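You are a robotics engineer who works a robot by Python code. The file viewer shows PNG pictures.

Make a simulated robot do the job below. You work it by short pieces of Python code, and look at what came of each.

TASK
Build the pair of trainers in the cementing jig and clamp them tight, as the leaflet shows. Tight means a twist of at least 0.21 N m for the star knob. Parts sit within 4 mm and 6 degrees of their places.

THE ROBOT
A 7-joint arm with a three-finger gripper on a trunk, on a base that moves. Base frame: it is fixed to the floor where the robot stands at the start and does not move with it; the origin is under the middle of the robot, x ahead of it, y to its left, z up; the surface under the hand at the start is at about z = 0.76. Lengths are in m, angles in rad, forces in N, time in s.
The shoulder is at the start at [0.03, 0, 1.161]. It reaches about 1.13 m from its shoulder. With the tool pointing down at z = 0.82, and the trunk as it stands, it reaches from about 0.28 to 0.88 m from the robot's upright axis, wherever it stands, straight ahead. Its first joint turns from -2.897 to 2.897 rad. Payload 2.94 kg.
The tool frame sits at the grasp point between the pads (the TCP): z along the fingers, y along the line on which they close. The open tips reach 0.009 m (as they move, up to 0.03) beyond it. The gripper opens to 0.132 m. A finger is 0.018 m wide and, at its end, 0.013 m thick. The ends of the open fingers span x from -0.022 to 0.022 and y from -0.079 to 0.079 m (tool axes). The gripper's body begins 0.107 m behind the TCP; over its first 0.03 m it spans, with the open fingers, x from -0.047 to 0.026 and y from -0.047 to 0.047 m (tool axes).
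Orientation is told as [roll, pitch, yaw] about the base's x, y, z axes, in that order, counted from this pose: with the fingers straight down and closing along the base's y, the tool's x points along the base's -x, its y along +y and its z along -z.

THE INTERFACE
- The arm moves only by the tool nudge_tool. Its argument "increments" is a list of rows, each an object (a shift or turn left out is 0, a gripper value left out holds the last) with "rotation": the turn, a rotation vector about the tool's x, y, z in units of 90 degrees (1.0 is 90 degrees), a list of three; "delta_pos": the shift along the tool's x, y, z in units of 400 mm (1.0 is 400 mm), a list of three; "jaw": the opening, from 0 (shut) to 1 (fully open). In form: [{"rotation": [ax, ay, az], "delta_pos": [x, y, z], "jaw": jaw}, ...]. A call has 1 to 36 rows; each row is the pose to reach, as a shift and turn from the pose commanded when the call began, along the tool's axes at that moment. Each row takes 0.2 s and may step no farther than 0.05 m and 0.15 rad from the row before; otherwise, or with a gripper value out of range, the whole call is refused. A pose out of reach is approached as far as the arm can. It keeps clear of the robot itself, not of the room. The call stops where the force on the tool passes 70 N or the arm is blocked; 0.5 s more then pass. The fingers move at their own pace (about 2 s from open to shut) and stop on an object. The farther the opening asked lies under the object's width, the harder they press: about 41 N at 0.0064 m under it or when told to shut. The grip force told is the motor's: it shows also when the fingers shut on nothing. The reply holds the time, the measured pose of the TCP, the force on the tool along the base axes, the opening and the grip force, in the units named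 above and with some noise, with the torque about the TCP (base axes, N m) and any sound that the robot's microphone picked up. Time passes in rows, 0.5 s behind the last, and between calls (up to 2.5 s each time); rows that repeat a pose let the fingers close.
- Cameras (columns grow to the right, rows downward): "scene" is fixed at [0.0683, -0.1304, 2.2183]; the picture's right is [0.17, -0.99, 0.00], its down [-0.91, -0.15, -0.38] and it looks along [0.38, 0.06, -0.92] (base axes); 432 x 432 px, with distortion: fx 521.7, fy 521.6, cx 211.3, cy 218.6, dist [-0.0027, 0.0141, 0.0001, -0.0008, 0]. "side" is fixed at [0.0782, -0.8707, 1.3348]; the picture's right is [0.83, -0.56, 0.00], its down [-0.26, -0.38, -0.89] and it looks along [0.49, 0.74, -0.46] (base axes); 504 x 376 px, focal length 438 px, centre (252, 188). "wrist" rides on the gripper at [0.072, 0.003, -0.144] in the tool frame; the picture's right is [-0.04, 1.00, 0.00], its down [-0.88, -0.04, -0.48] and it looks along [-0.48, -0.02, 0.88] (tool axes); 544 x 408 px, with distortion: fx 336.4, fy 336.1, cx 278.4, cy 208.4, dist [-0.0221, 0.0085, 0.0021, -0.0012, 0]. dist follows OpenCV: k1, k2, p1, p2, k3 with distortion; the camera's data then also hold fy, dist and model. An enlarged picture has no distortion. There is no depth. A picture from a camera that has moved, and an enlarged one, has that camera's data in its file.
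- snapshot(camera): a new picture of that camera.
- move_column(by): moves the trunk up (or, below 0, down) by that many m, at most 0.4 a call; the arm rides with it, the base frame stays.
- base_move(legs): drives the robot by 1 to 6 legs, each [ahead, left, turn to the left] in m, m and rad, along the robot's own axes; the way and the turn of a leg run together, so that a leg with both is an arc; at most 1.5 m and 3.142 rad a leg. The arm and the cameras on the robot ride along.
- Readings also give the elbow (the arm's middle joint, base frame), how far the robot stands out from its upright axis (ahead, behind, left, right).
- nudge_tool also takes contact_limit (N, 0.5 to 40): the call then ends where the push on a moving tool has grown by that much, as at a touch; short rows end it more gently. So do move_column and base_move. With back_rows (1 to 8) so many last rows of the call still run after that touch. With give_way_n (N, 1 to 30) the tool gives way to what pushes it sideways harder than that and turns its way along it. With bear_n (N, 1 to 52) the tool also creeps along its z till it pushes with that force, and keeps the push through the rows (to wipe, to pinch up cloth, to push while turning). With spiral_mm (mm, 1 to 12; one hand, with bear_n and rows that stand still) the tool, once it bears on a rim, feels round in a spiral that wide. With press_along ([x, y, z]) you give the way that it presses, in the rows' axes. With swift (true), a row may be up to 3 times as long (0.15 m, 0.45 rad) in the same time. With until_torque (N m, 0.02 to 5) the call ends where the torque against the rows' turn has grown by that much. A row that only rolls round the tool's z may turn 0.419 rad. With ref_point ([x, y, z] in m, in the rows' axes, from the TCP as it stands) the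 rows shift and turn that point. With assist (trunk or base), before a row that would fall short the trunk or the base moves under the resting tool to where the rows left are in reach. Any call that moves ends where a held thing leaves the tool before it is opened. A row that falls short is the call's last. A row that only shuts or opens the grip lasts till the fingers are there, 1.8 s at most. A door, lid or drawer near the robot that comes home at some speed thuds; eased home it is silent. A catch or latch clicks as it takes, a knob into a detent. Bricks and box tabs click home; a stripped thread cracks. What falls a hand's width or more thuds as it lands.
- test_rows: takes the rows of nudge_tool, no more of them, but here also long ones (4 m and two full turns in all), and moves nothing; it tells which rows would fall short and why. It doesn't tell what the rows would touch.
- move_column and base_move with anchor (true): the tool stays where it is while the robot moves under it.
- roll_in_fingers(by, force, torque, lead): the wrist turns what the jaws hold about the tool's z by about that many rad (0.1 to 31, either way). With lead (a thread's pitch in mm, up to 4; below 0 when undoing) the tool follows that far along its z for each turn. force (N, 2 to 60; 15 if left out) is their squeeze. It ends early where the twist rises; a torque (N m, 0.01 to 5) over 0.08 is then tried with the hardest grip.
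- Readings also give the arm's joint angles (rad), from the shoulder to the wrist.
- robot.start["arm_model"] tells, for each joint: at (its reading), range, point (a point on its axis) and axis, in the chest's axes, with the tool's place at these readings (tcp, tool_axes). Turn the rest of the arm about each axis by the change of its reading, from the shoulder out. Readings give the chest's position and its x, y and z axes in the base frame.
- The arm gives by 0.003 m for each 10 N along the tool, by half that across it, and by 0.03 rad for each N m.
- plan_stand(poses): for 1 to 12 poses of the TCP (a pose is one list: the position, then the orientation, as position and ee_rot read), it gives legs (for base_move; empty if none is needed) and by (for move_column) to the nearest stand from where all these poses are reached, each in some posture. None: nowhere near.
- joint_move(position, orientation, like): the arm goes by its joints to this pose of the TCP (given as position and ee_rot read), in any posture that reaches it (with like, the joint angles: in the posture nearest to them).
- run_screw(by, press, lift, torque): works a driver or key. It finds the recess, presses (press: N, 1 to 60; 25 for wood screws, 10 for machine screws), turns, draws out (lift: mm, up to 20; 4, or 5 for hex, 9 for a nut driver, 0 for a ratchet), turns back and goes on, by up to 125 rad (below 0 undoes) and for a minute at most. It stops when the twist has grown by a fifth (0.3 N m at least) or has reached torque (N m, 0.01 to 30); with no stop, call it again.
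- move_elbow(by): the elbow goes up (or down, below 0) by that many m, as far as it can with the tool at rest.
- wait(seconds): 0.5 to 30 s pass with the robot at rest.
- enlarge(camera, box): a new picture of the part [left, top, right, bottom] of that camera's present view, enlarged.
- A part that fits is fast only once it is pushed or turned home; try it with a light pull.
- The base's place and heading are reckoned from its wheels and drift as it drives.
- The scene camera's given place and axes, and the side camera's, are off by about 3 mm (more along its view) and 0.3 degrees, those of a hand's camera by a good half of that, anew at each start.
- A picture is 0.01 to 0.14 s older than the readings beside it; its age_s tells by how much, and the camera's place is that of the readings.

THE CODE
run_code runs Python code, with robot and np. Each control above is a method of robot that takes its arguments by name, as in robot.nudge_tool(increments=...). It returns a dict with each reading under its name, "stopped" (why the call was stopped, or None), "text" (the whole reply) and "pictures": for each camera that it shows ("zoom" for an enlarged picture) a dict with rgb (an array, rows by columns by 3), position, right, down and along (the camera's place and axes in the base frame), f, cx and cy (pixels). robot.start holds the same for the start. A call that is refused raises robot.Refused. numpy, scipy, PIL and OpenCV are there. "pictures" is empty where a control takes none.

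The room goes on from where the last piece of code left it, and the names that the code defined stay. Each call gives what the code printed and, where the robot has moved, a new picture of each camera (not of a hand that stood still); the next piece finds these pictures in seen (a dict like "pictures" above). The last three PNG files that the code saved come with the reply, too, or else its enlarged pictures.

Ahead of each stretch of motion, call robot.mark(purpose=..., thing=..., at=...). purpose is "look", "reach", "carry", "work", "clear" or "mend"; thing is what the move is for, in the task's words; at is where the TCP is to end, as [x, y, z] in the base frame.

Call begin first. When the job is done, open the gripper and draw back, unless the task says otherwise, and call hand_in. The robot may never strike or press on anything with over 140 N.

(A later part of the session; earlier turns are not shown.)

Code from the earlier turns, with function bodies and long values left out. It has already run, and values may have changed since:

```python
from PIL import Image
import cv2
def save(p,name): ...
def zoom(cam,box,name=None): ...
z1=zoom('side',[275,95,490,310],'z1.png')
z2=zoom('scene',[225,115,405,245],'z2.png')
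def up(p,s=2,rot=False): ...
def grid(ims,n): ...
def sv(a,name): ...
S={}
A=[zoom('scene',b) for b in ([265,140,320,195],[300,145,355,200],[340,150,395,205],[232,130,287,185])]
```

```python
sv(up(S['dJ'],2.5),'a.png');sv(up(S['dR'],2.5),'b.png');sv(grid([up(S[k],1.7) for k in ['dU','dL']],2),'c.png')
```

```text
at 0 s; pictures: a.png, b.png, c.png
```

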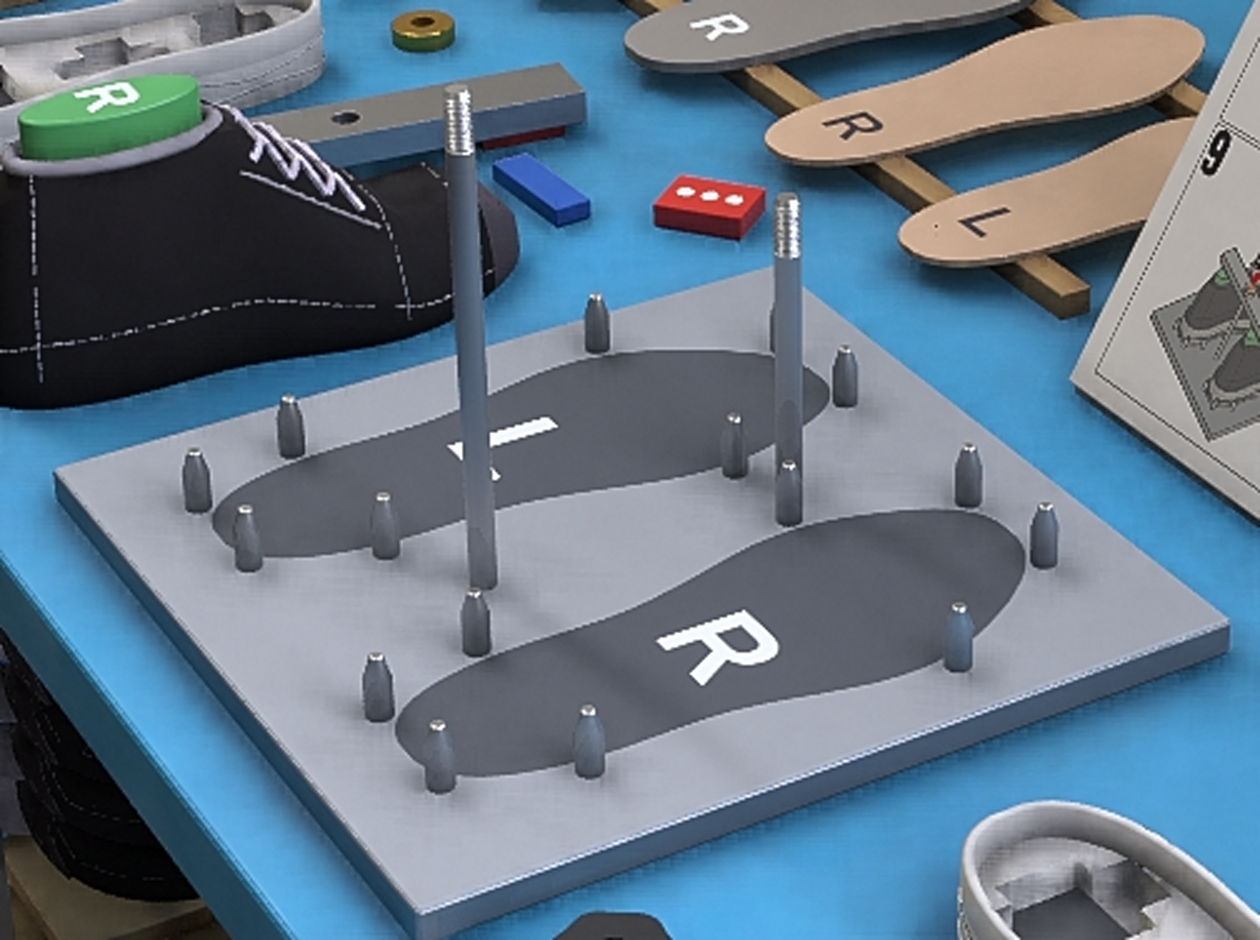

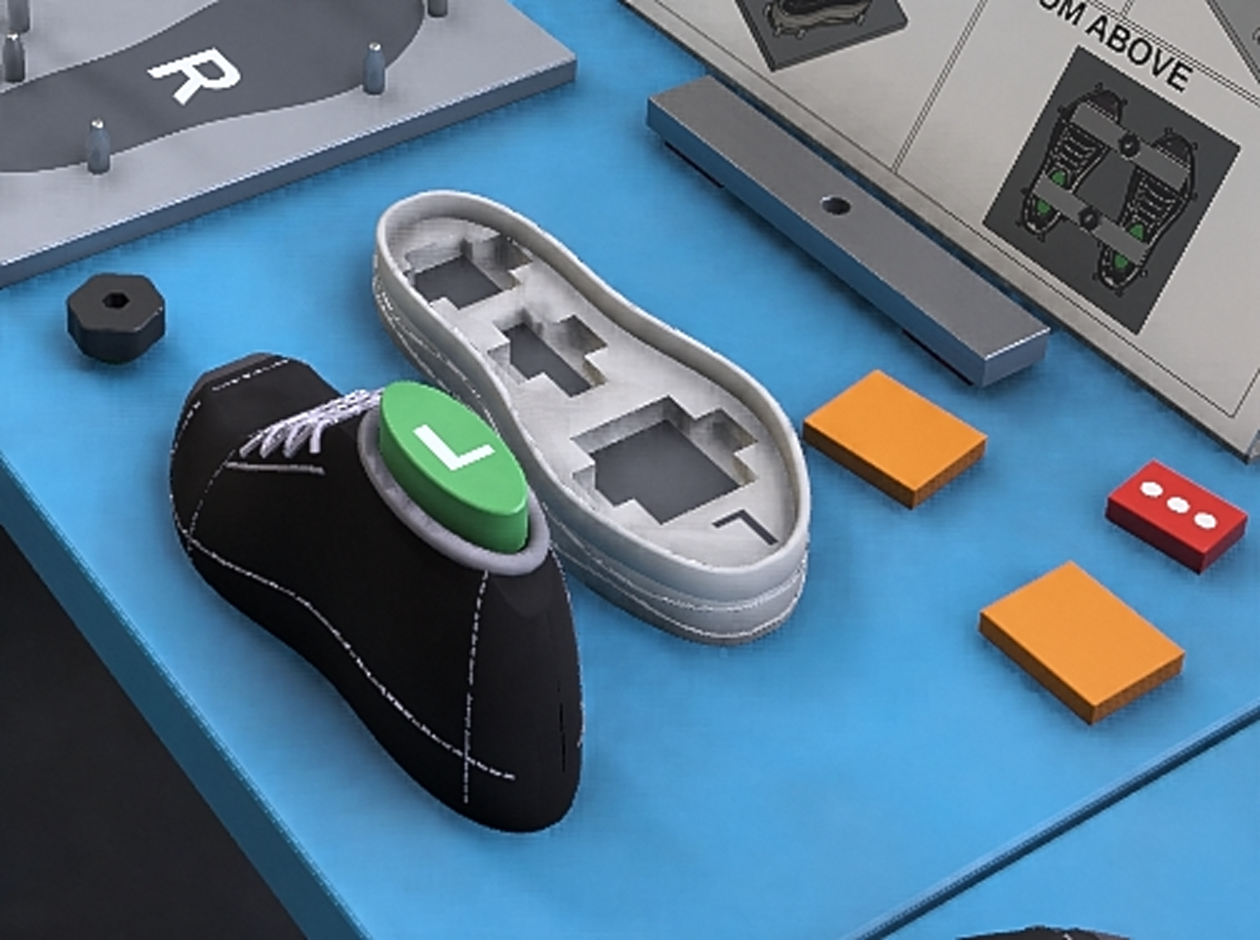

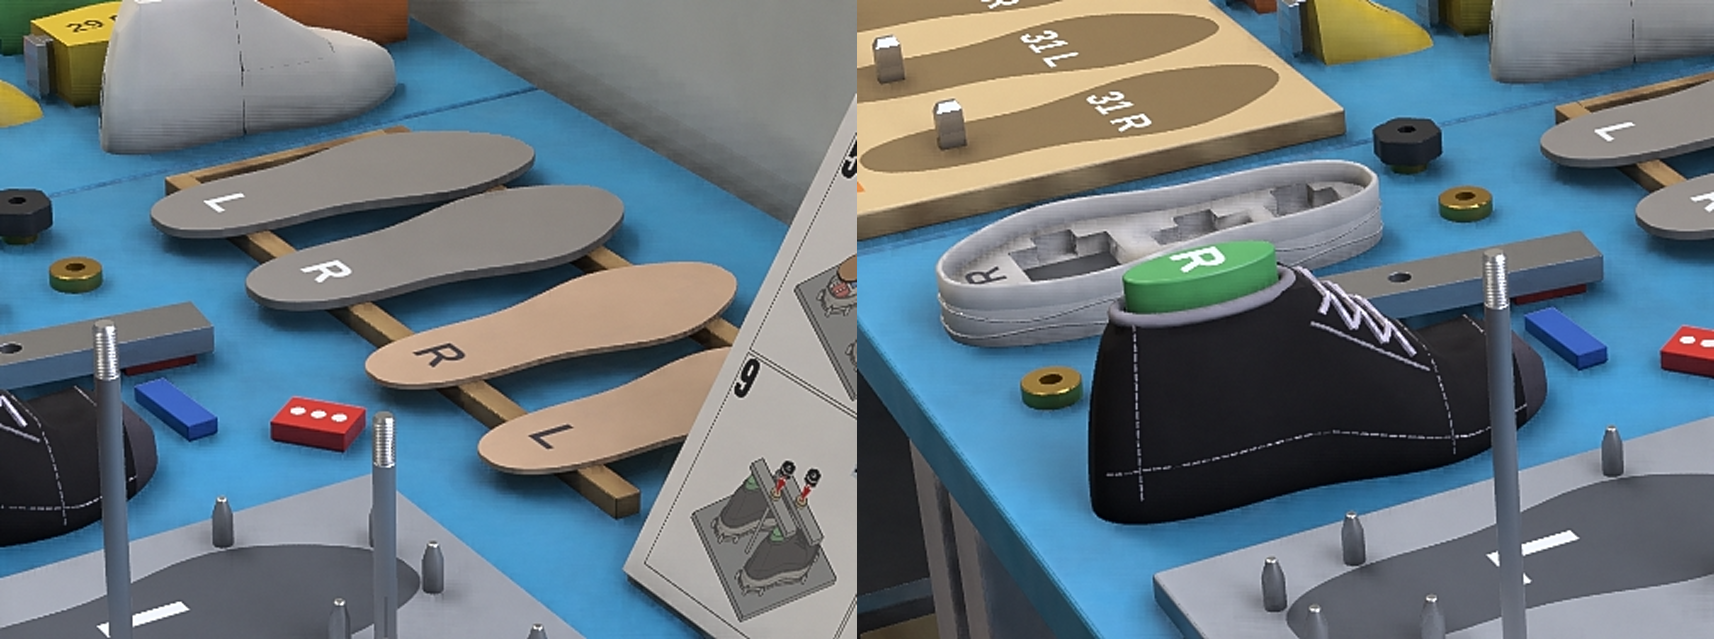

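```python
from scipy.spatial.transform import Rotation as Rot
from scipy.optimize import least_squares
np.set_printoptions(precision=4,suppress=True,linewidth=160)
def ray(p,u,v):
    u=np.asarray(u,float);v=np.asarray(v,float)
    x=(u-p['cx'])/p['f']; y=(v-p['cy'])/p.get('fy',p['f'])
    if 'dist' in p and p['dist'] is not None:
        pts=np.stack([x,y],-1).reshape(-1,1,2)
        q=cv2.undistortPoints(pts,np.eye(3),np.array(p['dist'])).reshape(x.shape+(2,))
        x=q[...,0];y=q[...,1]
    d=np.array(p['along'])+x[...,None]*np.array(p['right'])+y[...,None]*np.array(p['down'])
    return d/np.linalg.norm(d,axis=-1,keepdims=True)
def onz(p,u,v,z):
    d=ray(p,u,v);o=np.array(p['position'])
    return o+d*((z-o[2])/d[...,2])[...,None]
def proj(p,X):
    X=np.asarray(X,float)-np.array(p['position'])
    a=X@np.array(p['along']);x=X@np.array(p['right'])/a;y=X@np.array(p['down'])/a
    if 'dist' in p and p['dist'] is not None:
        k1,k2,p1,p2,k3=p['dist'];r2=x*x+y*y;k=1+k1*r2+k2*r2*r2+k3*r2**3
        x,y=x*k+2*p1*x*y+p2*(r2+2*x*x),y*k+p1*(r2+2*y*y)+2*p2*x*y
    return np.stack([p['cx']+p['f']*x,p['cy']+p.get('fy',p['f'])*y],-1)
def tri(obs):
    A=np.zeros((3,3));b=np.zeros(3);L=[]
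    for p,u,v in obs:
        d=ray(p,u,v);M=np.eye(3)-np.outer(d,d);A+=M;b+=M@p['position'];L.append((M,p['position']))
    X=np.linalg.solve(A,b)
    return X,np.array([np.linalg.norm(M@(X-o)) for M,o in L])*1000
def o(k,u,v,s,ox=0): return (S[k],(u-ox)/s,v/s)
F={
'postH':[o('wJ',812,605,2.5),o('dJ',457,90,2.5)],
'postT':[o('wJ',670,937,2.5),o('dJ',787,198,2.5),o('sJ',1326,217,2,864)],
'cNR':[o('wJ',148,86,2.5),o('dJ',418,915,2.5),o('sJ',1541,793,2,864)],
'cNL':[o('wJ',1188,80,2.5),o('dJ',55,470,2.5),o('sJ',919,664,2,864)],
'cFR':[o('wJ',142,1005,2.5),o('dJ',1229,622,2.5)],
'cFL':[o('dJ',775,266,2.5),o('sJ',1057,93,2,864)],
'R1':[o('wJ',332,221,2.5),o('dJ',437,723,2.5)],
'R2':[o('wJ',490,220,2.5),o('dJ',376,656,2.5)],
'R3':[o('wJ',267,377,2.5),o('dJ',588,708,2.5)],
'R4':[o('wJ',535,376,2.5),o('dJ',474,592,2.5)],
'R5':[o('wJ',218,789,2.5),o('dJ',959,606,2.5)],
'R6':[o('wJ',546,784,2.5),o('dJ',789,463,2.5)],
'R7':[o('wJ',325,951,2.5),o('dJ',1045,506,2.5)],
'R8':[o('wJ',463,948,2.5),o('dJ',968,446,2.5)],
'L1':[o('wJ',856,218,2.5),o('dJ',245,508,2.5)],
'L2':[o('wJ',1014,217,2.5),o('dJ',194,451,2.5)],
'L3':[o('wJ',772,375,2.5),o('dJ',383,495,2.5)],
'L4':[o('wJ',1042,373,2.5),o('dJ',289,397,2.5),o('sJ',1024,511,2,864)],
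'L5':[o('wJ',663,783,2.5),o('dJ',734,416,2.5),o('sJ',1277,299,2,864)],
'L6':[o('dJ',596,295,2.5),o('sJ',1063,253,2,864)],
'L7':[o('wJ',709,947,2.5),o('dJ',845,348,2.5),o('sJ',1257,177,2,864)],
'L8':[o('wJ',844,947,2.5),o('sJ',1164,159,2,864)],
'knobR':[o('wR',1056,193,2.5),o('dR',116,299,2.5),o('sR',110,602,2)],
'barR':[o('wR',843,920,2.5),o('dR',836,205,2.5)],
'barL':[o('sL',443,267,2),o('dJ',346,118,2.5)],
'w1':[o('sL',313,104,2),o('dJ',422,22,2.5)],
'w2':[o('sL',343,588,2),o('dL',1052,379,1.7,857)],
'knobL':[o('sL',182,71,2),o('dL',1407,129,1.7,857)],
'redL':[o('sL',721,145,2),o('dJ',710,196,2.5)],
'redR':[o('sR',678,246,2),o('dR',1178,505,2.5)],
}
for k,v in F.items(): print(k,*tri(v))
```

```text
postH [ 0.4779 -0.0851  0.925 ] [0.2909 0.2909]
postT [ 0.5774 -0.092   0.8692] [3.2446 1.3133 4.2706]
cNR [ 0.3938 -0.2079  0.7722] [2.6709 1.3261 3.3454]
cNL [0.403  0.038  0.7741] [1.9123 1.8315 2.878 ]
cFR [ 0.6415 -0.215   0.7698] [0.3362 0.3362]
cFL [0.6508 0.0279 0.7735] [2.5721 2.5721]
R1 [ 0.4226 -0.1634  0.7911] [0.0952 0.0952]
R2 [ 0.4242 -0.1261  0.7902] [0.181 0.181]
R3 [ 0.458  -0.1789  0.791 ] [0.3114 0.3114]
R4 [ 0.4604 -0.1134  0.7904] [0.1158 0.1158]
R5 [ 0.5654 -0.1924  0.7905] [0.2875 0.2875]
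R6 [ 0.5677 -0.1044  0.7908] [0.3549 0.3549]
R7 [ 0.6158 -0.1631  0.7898] [0.3079 0.3079]
R8 [ 0.6164 -0.1246  0.7902] [0.4101 0.4101]
L1 [ 0.4273 -0.0402  0.791 ] [0.1382 0.1382]
L2 [ 0.4287 -0.003   0.7908] [0.1936 0.1936]
L3 [ 0.4625 -0.056   0.7913] [0.1528 0.1528]
L4 [0.4654 0.007  0.7936] [1.989  1.5158 2.8956]
L5 [ 0.5686 -0.0761  0.7937] [2.7195 1.5365 3.7442]
L6 [0.5741 0.0107 0.7934] [2.7126 2.7126]
L7 [ 0.6189 -0.0593  0.7932] [3.2822 1.6439 4.4101]
L8 [ 0.6174 -0.0231  0.8019] [3.1104 3.1104]
knobR [ 0.4216 -0.2555  0.7814] [3.1072 1.1814 3.783 ]
barR [ 0.65   -0.3428  0.7768] [0.6456 0.6456]
barL [0.5801 0.1954 0.7795] [2.7549 2.7549]
w1 [0.6515 0.2743 0.7695] [3.1725 3.1725]
w2 [0.4316 0.2067 0.7697] [2.1725 2.1725]
knobL [0.6536 0.334  0.7803] [2.8252 2.8252]
redL [0.662  0.0861 0.7717] [2.6726 2.6726]
redR [ 0.6375 -0.5037  0.7742] [2.725 2.725]
at 0 s; pictures: none, as the robot has not moved
```

```python
S['g0']=zoom('side',[130,0,280,112])
sv(up(S['g0'],2.5),'a.png')
def ortho(p,x0,x1,y0,y1,z,res=0.00025,gridmm=10,lab=True):
    # picture up = +x, left = +y
    xs=np.arange(x1,x0,-res)-res/2; ys=np.arange(y1,y0,-res)-res/2
    X=np.stack(list(np.meshgrid(xs,ys,indexing='ij'))+[np.full((len(xs),len(ys)),z)],-1)
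    uv=(proj(p,X)-0.5).astype(np.float32)
    im=cv2.remap(p['rgb'],uv[...,0],uv[...,1],cv2.INTER_CUBIC)
    if gridmm:
        im=im.copy();g=gridmm/1000
        for x in np.arange(np.ceil(x0/g)*g,x1,g):
            for y in np.arange(np.ceil(y0/g)*g,y1,g):
                c=(int((y1-y)/res),int((x1-x)/res)); cv2.drawMarker(im,c,(255,255,0),cv2.MARKER_CROSS,5,1)
        if lab:
            for x in np.arange(np.ceil(x0/g/2)*g*2,x1,g*2): cv2.putText(im,'%d'%round(x*1000),(2,int((x1-x)/res)+4),0,0.45,(255,0,0),1)
            for y in np.arange(np.ceil(y0/g/2)*g*2,y1,g*2): cv2.putText(im,'%d'%round(y*1000),(int((y1-y)/res)-14,12),0,0.45,(255,0,0),1)
    return im
sv(ortho(S['wJ'],0.38,0.66,-0.23,0.06,0.7715),'b.png')
sv(ortho(S['wR'],0.38,0.68,-0.54,-0.22,0.778),'c.png')
```

```text
at 0 s; pictures: a.png, b.png, c.png
```

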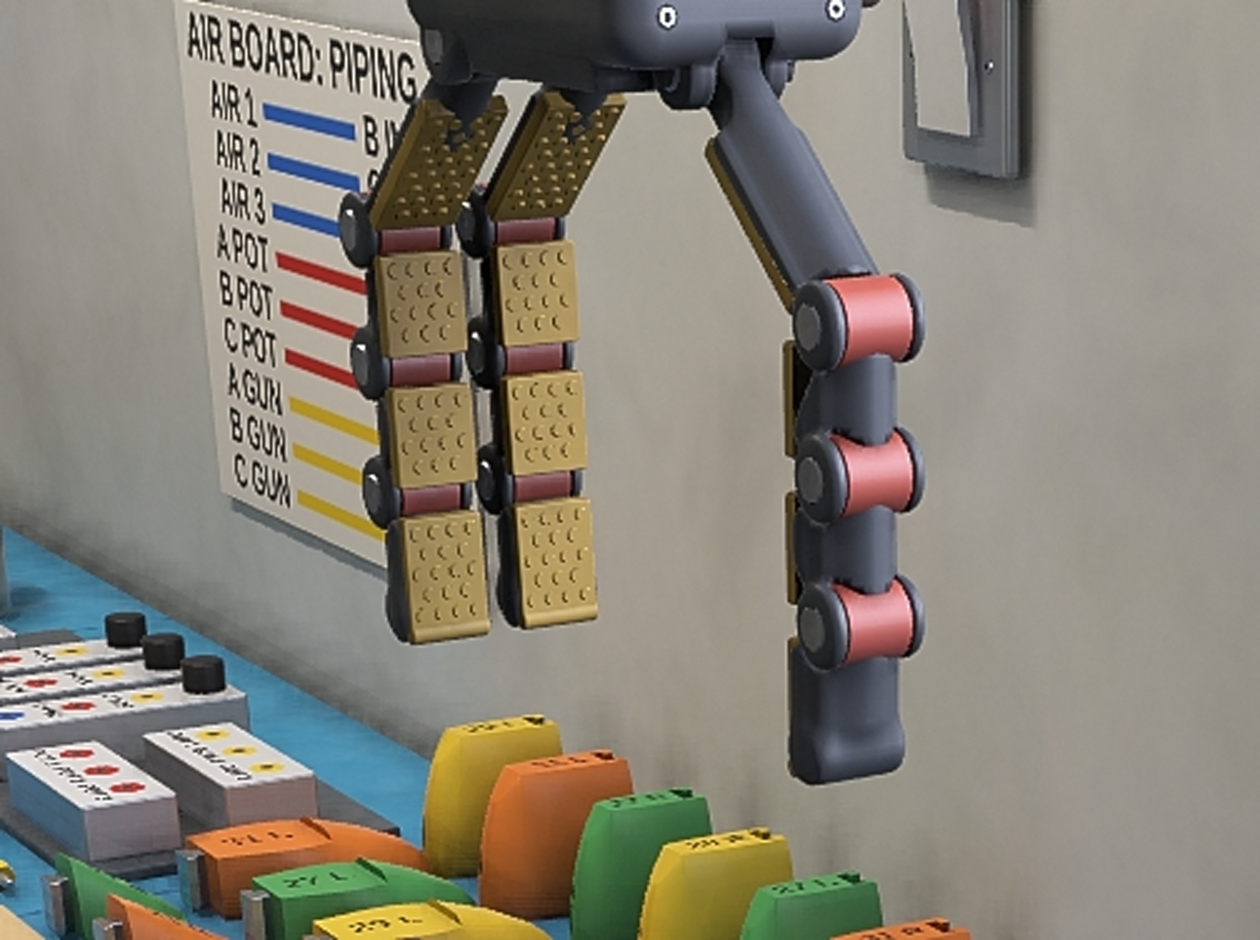

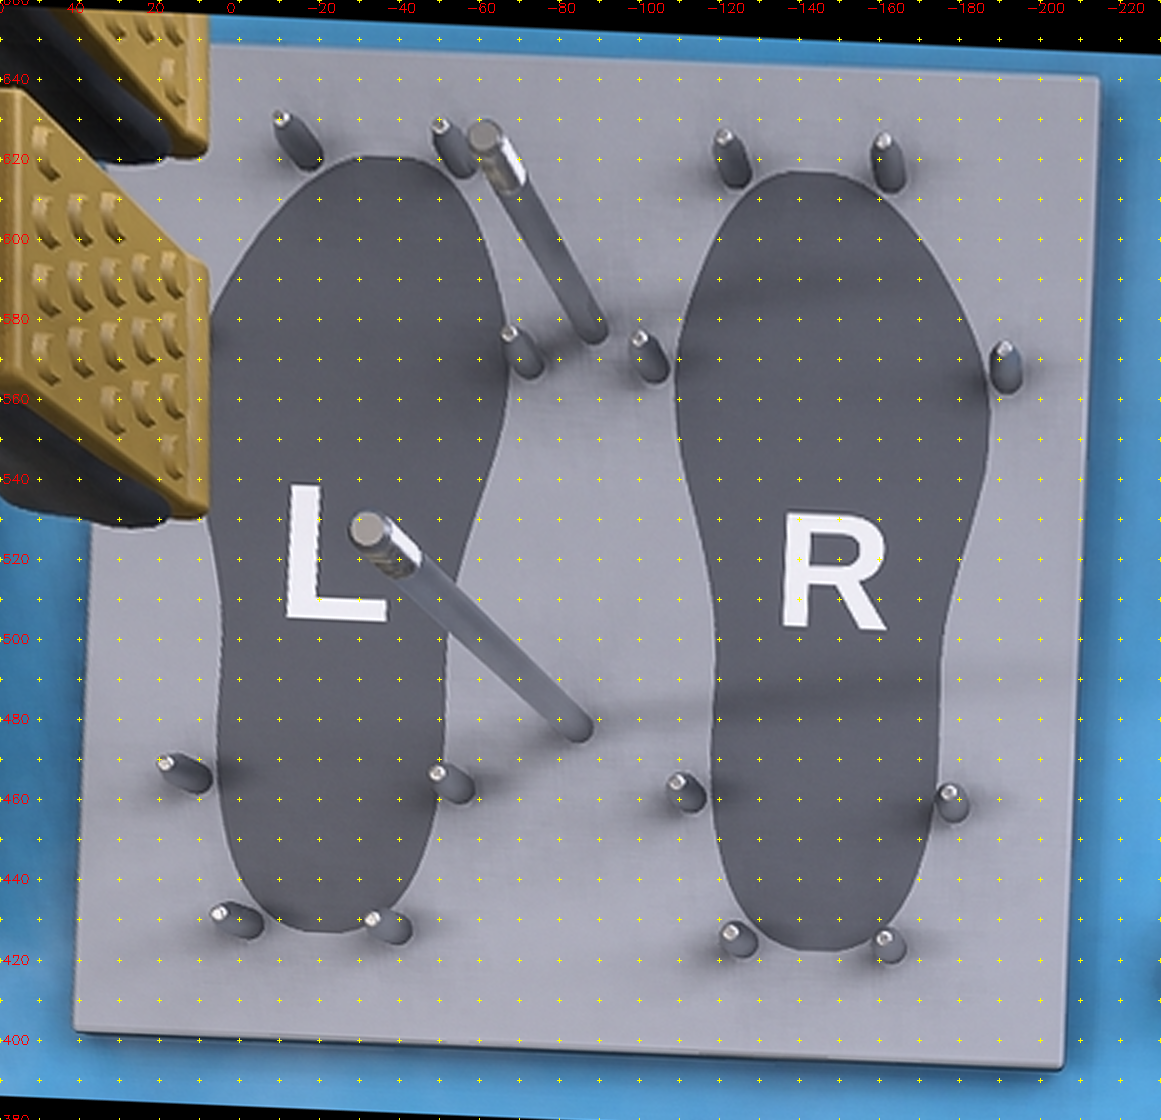

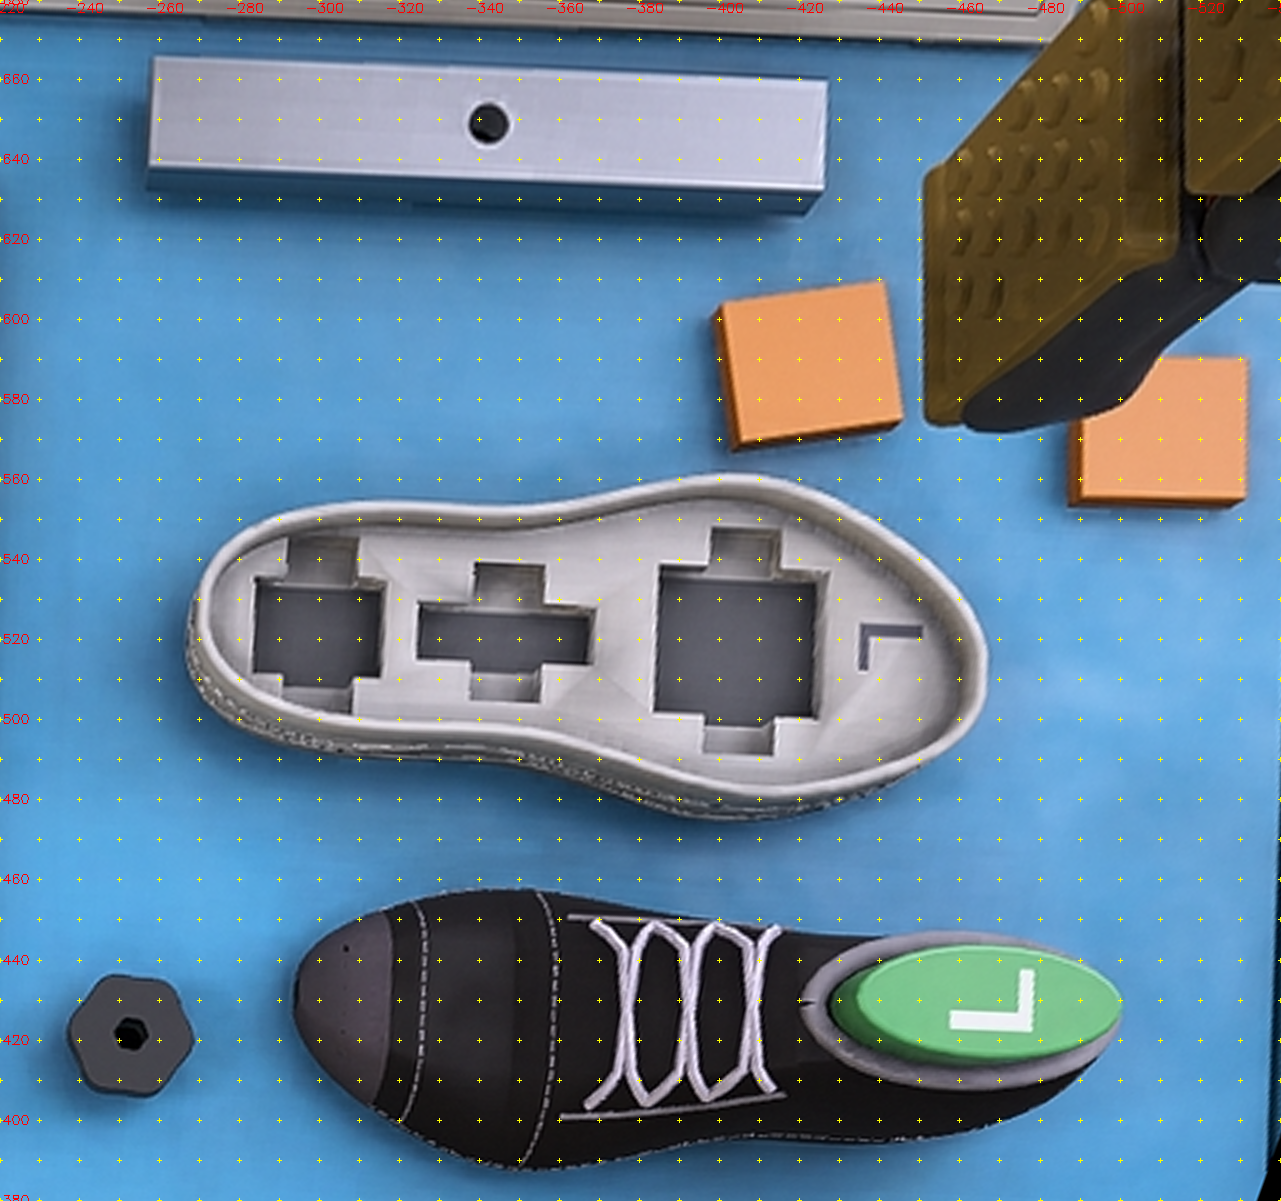

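```python
COR={'scene':np.zeros(6),'side':np.zeros(6)}
def camname(p):
    P=np.array(p['position'])
    if np.linalg.norm(P-[0.0683,-0.1304,2.2183])<0.02: return 'scene'
    if np.linalg.norm(P-[0.0782,-0.8707,1.3348])<0.02: return 'side'
    return 'wrist'
def corr(p,c=None):
    n=camname(p)
    if n=='wrist': return p
    if c is None: c=COR[n]
    R=Rot.from_rotvec(c[3:]).as_matrix();q=dict(p)
    q['position']=p['position']+c[:3]
    for k in('right','down','along'): q[k]=R@p[k]
    return q
F['L8']=[o('wJ',844,947,2.5),o('sJ',1164,159,2,864)]
def ba(x):
    C={'scene':x[:6],'side':x[6:12]};r=[]
    for k,v in F.items():
        ob=[(corr(p,C.get(camname(p))),u,w) for p,u,w in v]
        X,_=tri(ob)
        for p,u,w in ob:
            d=ray(p,u,w);e=(X-p['position']);e=e-d*(e@d);r+=list(e/0.0004)
    r+=list(x[:3]/0.003)+list(x[3:6]/0.005)+list(x[6:9]/0.003)+list(x[9:12]/0.005)
    return np.array(r)
s=least_squares(ba,np.zeros(12),x_scale=0.003);print(s.x);COR['scene']=s.x[:6];COR['side']=s.x[6:]
def T(*obs): return tri([(corr(p),u,v) for p,u,v in obs])
for k,v in F.items(): print(k,*T(*v))
S['m1']=zoom('wrist',[120,110,260,185]);S['m2']=zoom('side',[255,248,345,332]);S['m3']=zoom('scene',[285,255,365,305])
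sv(up(S['m1'],2.5),'a.png');sv(up(S['m2'],2.5),'b.png')
```

```text
[-0.0012  0.0013 -0.0016  0.0021  0.0015  0.0039 -0.0003 -0.0012 -0.0007 -0.0009  0.0003  0.0006]
postH [ 0.4784 -0.0841  0.9222] [0.0313 0.0313]
postT [ 0.5784 -0.0882  0.8639] [0.5347 0.1271 0.4096]
cNR [ 0.3936 -0.2052  0.7666] [0.2195 0.0946 0.1826]
cNL [0.4027 0.0431 0.7674] [0.0782 0.0472 0.0343]
cFR [ 0.6424 -0.2149  0.7671] [0.1575 0.1575]
cFL [0.6515 0.0342 0.7667] [0.2029 0.2029]
R1 [ 0.4228 -0.163   0.7882] [0.1262 0.1262]
R2 [ 0.4244 -0.1255  0.7872] [0.0332 0.0332]
R3 [ 0.4583 -0.1786  0.7881] [0.0367 0.0367]
R4 [ 0.4608 -0.1127  0.7873] [0.1504 0.1504]
R5 [ 0.5661 -0.1922  0.7877] [0.1314 0.1314]
R6 [ 0.5685 -0.1037  0.7877] [0.0638 0.0638]
R7 [ 0.6167 -0.1627  0.787 ] [0.1721 0.1721]
R8 [ 0.6174 -0.1239  0.7873] [0.0718 0.0718]
L1 [ 0.4276 -0.039   0.7876] [0.0555 0.0555]
L2 [ 0.429  -0.0015  0.7873] [0.011 0.011]
L3 [ 0.463  -0.0549  0.788 ] [0.1021 0.1021]
L4 [0.4657 0.0118 0.787 ] [0.238  0.2578 0.3042]
L5 [ 0.5696 -0.0721  0.7877] [0.1159 0.0143 0.1265]
L6 [0.5744 0.0167 0.787 ] [0.1379 0.1379]
L7 [ 0.6202 -0.0551  0.7872] [0.3788 0.1354 0.3614]
L8 [ 0.6218 -0.0166  0.787 ] [0.0489 0.0489]
knobR [ 0.4215 -0.2531  0.7763] [0.2383 0.1401 0.1399]
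barR [ 0.6508 -0.3431  0.7745] [0.1642 0.1642]
barL [0.5799 0.2023 0.773 ] [0.059 0.059]
w1 [0.6515 0.2818 0.7628] [0.2772 0.2772]
w2 [0.4306 0.2133 0.7635] [0.2307 0.2307]
knobL [0.6535 0.3417 0.7738] [0.1086 0.1086]
redL [0.6626 0.0927 0.765 ] [0.1492 0.1492]
redR [ 0.6402 -0.4999  0.7662] [0.1082 0.1082]
at 0 s; pictures: a.png, b.png
```

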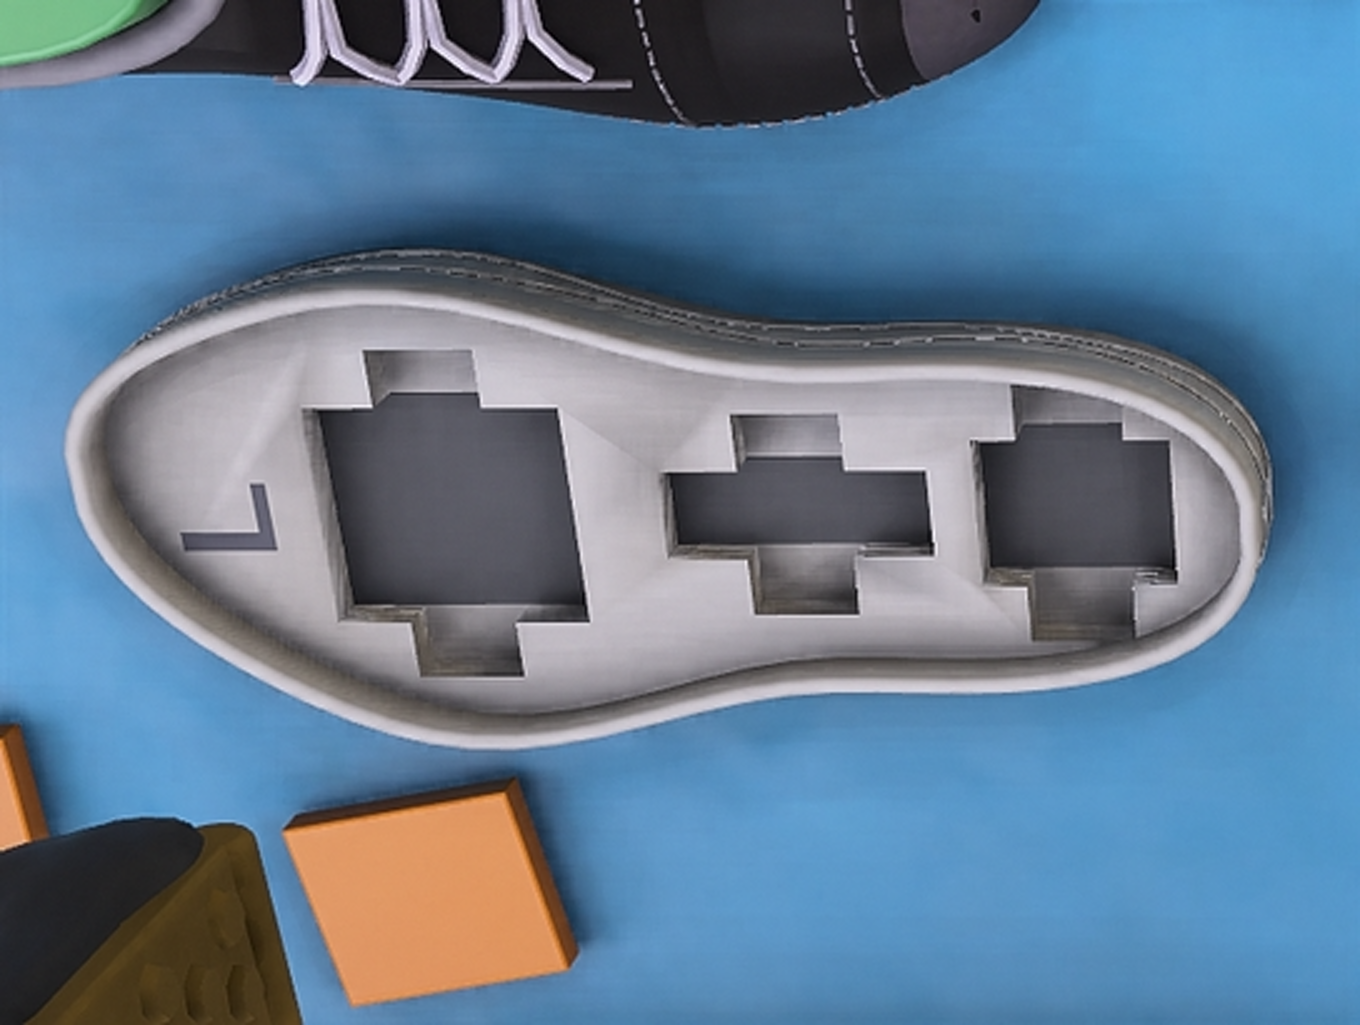

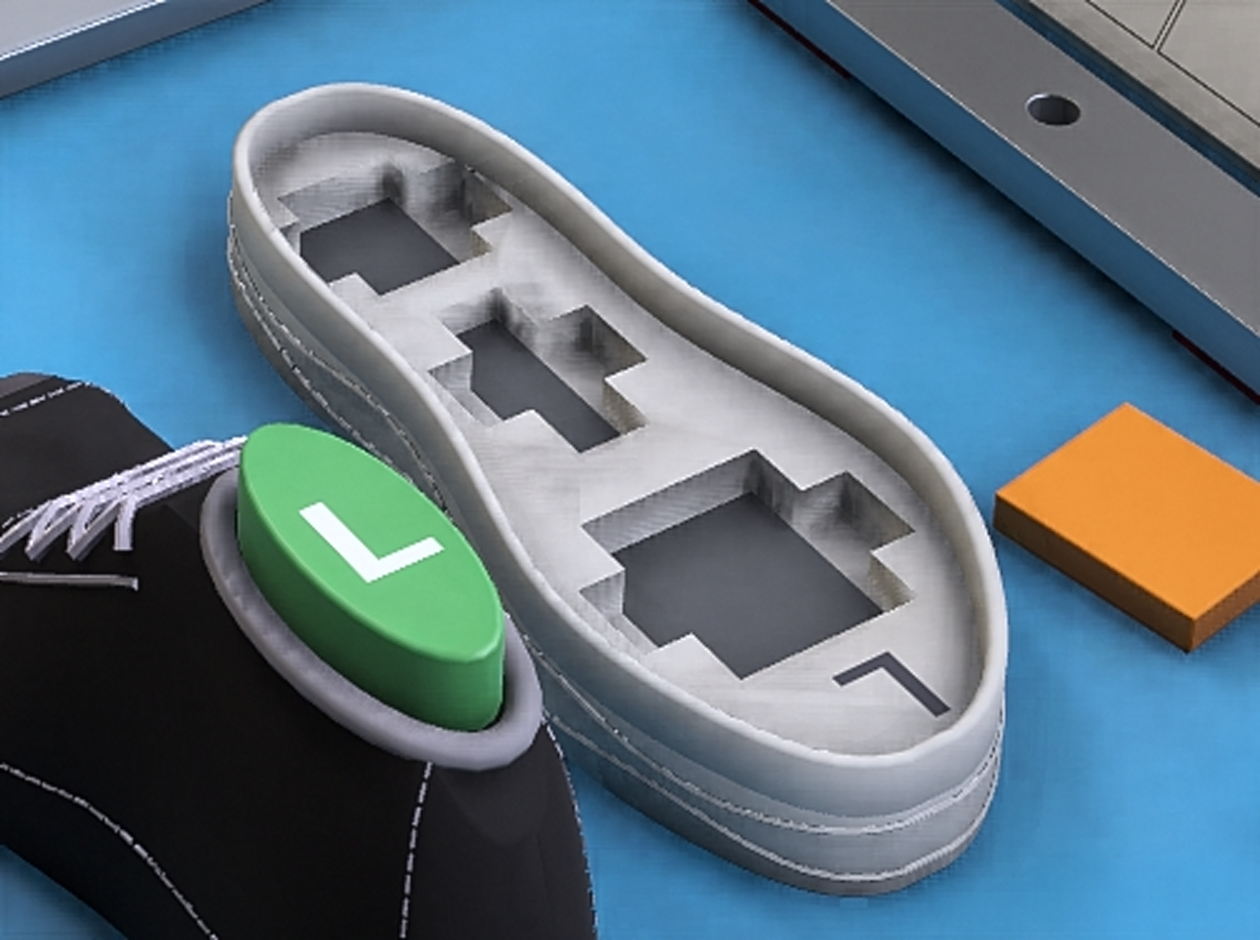

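```python
def P2(name,a,b,ka='m1',kb='m2',s=2.5):
    X,e=T(o(ka,*a,s),o(kb,*b,s));print(name,X,e);return X
P2('fore toe near',(303,408),(743,679));P2('fore toe far',(340,620),(913,599));P2('fore heel far',(589,622),(756,449));P2('fore heel near',(558,408),(582,526))
P2('notch far toe',(421,676),(914,530));P2('notch far heel',(524,676),(848,472))
P2('mid toe near',(664,472),(581,452));P2('mid toe far',(670,557),(644,425));P2('mid notch far toe',(756,614),(648,361));P2('mid notch far heel',(859,614),(588,305))
P2('heel toe near',(971,441),(381,295));P2('heel toe far',(986,583),(496,248));P2('heel heel near',(1170,441),(279,200))
P2('fore floor',(585,604),(750,492))
P2('or a',(284,830),(1192,619));P2('or b',(510,791),(997,492));P2('or c',(568,969),(1127,403))
P2('or a bottom',(292,817),(1189,651));P2('or b bottom',(516,778),(993,523))
P2('Lgreen',(253,233),(452,470),'wR','dR')
P2('bar corner',(589,885),(983,360),'wR','dR');P2('bar corner2',(1093,882),(648,98),'wR','dR');P2('bar corner3',(601,956),(1050,329),'wR','dR')
P2('bar corner low',(597,870),(981,388),'wR','dR')
# overlay rim
for z in (0.779,0.783):
    a=ortho(corr(S['m1']),0.46,0.58,-0.48,-0.25,z,gridmm=0);b=ortho(corr(S['m2']),0.46,0.58,-0.48,-0.25,z,gridmm=0)
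    sv(np.dstack([a[...,0],b[...,0],b[...,0]]),'o%d.png'%(z*1000))
```

```text
fore toe near [ 0.5016 -0.4273  0.7737] [0.5079 0.5079]
fore toe far [ 0.5379 -0.4288  0.774 ] [0.1909 0.1909]
fore heel far [ 0.5402 -0.3861  0.7744] [0.0615 0.0615]
fore heel near [ 0.503  -0.3846  0.7742] [0.1828 0.1828]
notch far toe [ 0.5486 -0.4168  0.7747] [0.0528 0.0528]
notch far heel [ 0.5495 -0.3992  0.7742] [0.0657 0.0657]
mid toe near [ 0.515  -0.3691  0.7735] [0.3777 0.3777]
mid toe far [ 0.529  -0.3702  0.774 ] [0.3467 0.3467]
mid notch far toe [ 0.54   -0.3573  0.7741] [0.0096 0.0096]
mid notch far heel [ 0.5407 -0.3396  0.7744] [0.0441 0.0441]
heel toe near [ 0.5115 -0.3167  0.7743] [0.1811 0.1811]
heel toe far [ 0.5367 -0.3174  0.7742] [0.5229 0.5229]
heel heel near [ 0.5129 -0.2835  0.7738] [0.0541 0.0541]
fore floor [ 0.5386 -0.3881  0.7675] [0.6757 0.6757]
or a [ 0.5803 -0.4513  0.7651] [0.1099 0.1099]
or b [ 0.5751 -0.4094  0.7646] [0.4647 0.4647]
or c [ 0.6103 -0.4052  0.7652] [0.2335 0.2335]
or a bottom [ 0.5803 -0.4519  0.7587] [0.1355 0.1355]
or b bottom [ 0.5748 -0.4099  0.7584] [0.1345 0.1345]
Lgreen [ 0.413  -0.4422  0.8494] [0.0317 0.0317]
bar corner [ 0.6339 -0.427   0.7735] [0.0993 0.0993]
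bar corner2 [ 0.6405 -0.2573  0.7733] [0.2545 0.2545]
bar corner3 [ 0.6619 -0.4285  0.7739] [0.2954 0.2954]
bar corner low [ 0.6341 -0.4276  0.7625] [0.0136 0.0136]
at 0 s; pictures: o779.png, o783.png
```

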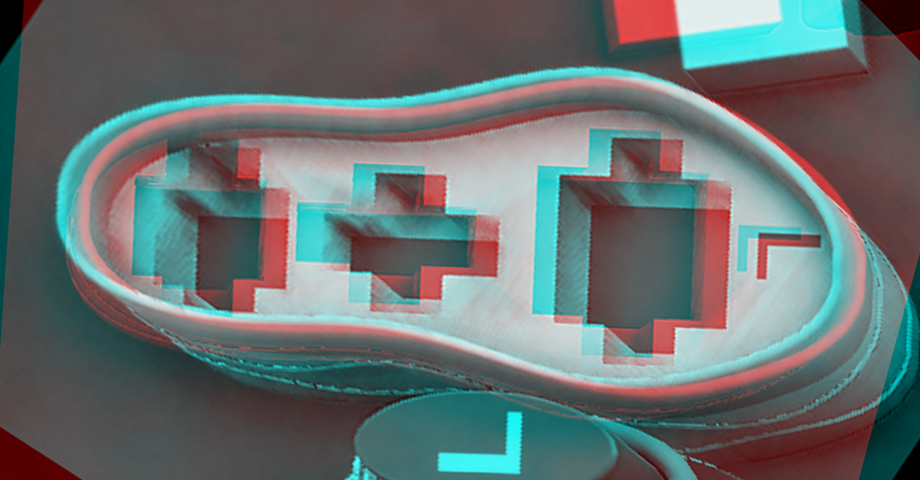

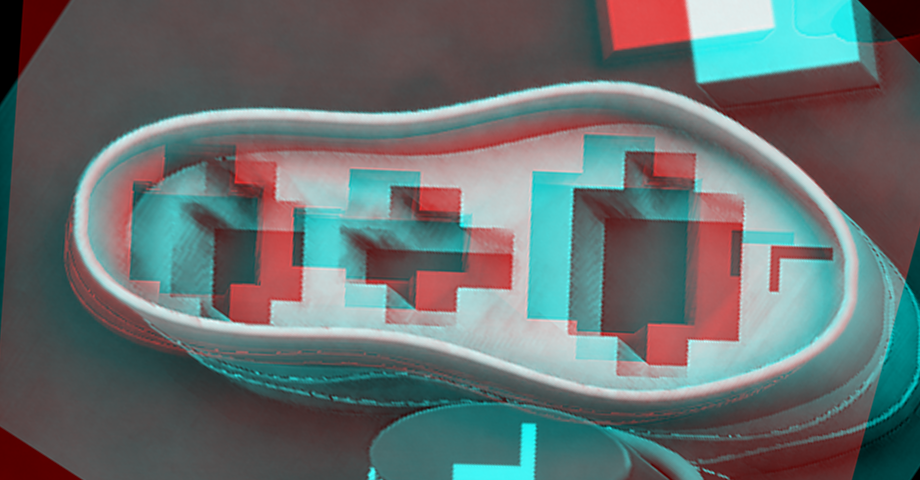

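```python
print(T(o('sU',984,396,2,864),o('dU',222,205,1.7)),T(o('sU',1163,429,2,864),o('dU',327,272,1.7)),T(o('sU',1349,467,2,864),o('dU',440,356,1.7)),T(o('sU',1520,500,2,864),o('dU',550,438,1.7)))
print('rail end',T(o('sU',1623,512,2,864),o('dU',640,493,1.7)))
sv(ortho(corr(S['sU']),0.63,0.93,-0.02,0.38,0.778,res=0.0003),'a.png')
sv(ortho(corr(S['sL']),0.38,0.70,0.04,0.38,0.774,res=0.0003),'b.png')
S['lf']=zoom('side',[380,210,504,330]);S['lf2']=zoom('scene',[345,190,405,250])
sv(np.hstack([up(S['lf'],2),cv2.resize(S['lf2']['rgb'],(752,752))]),'c.png')
# leaflet corners
ps=robot.start['pictures']
print(T((z1,196,10),(z2,42,79)),T((z1,468,106),(z2,421,144)),T((z1,327,356),(z2,343,353)),T((z1,110,187),(z2,10,292)))
```

```text
(array([0.7369, 0.2952, 0.7687]), array([1.4154, 1.4154])) (array([0.7349, 0.2018, 0.7695]), array([0.1913, 0.1913])) (array([0.7309, 0.1062, 0.7676]), array([0.0583, 0.0583])) (array([0.7264, 0.0192, 0.7679]), array([0.9462, 0.9462]))
rail end (array([ 0.7313, -0.0324,  0.7642]), array([0.0598, 0.0598]))
(array([ 0.8423, -0.0769,  1.0205]), array([1.7108, 1.7108])) (array([ 0.8301, -0.4981,  1.0222]), array([0.1332, 0.1332])) (array([ 0.6812, -0.4932,  0.7584]), array([1.242, 1.242])) (array([ 0.6918, -0.0748,  0.7712]), array([3.2357, 3.2357]))
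at 0 s; pictures: a.png, b.png, c.png
```

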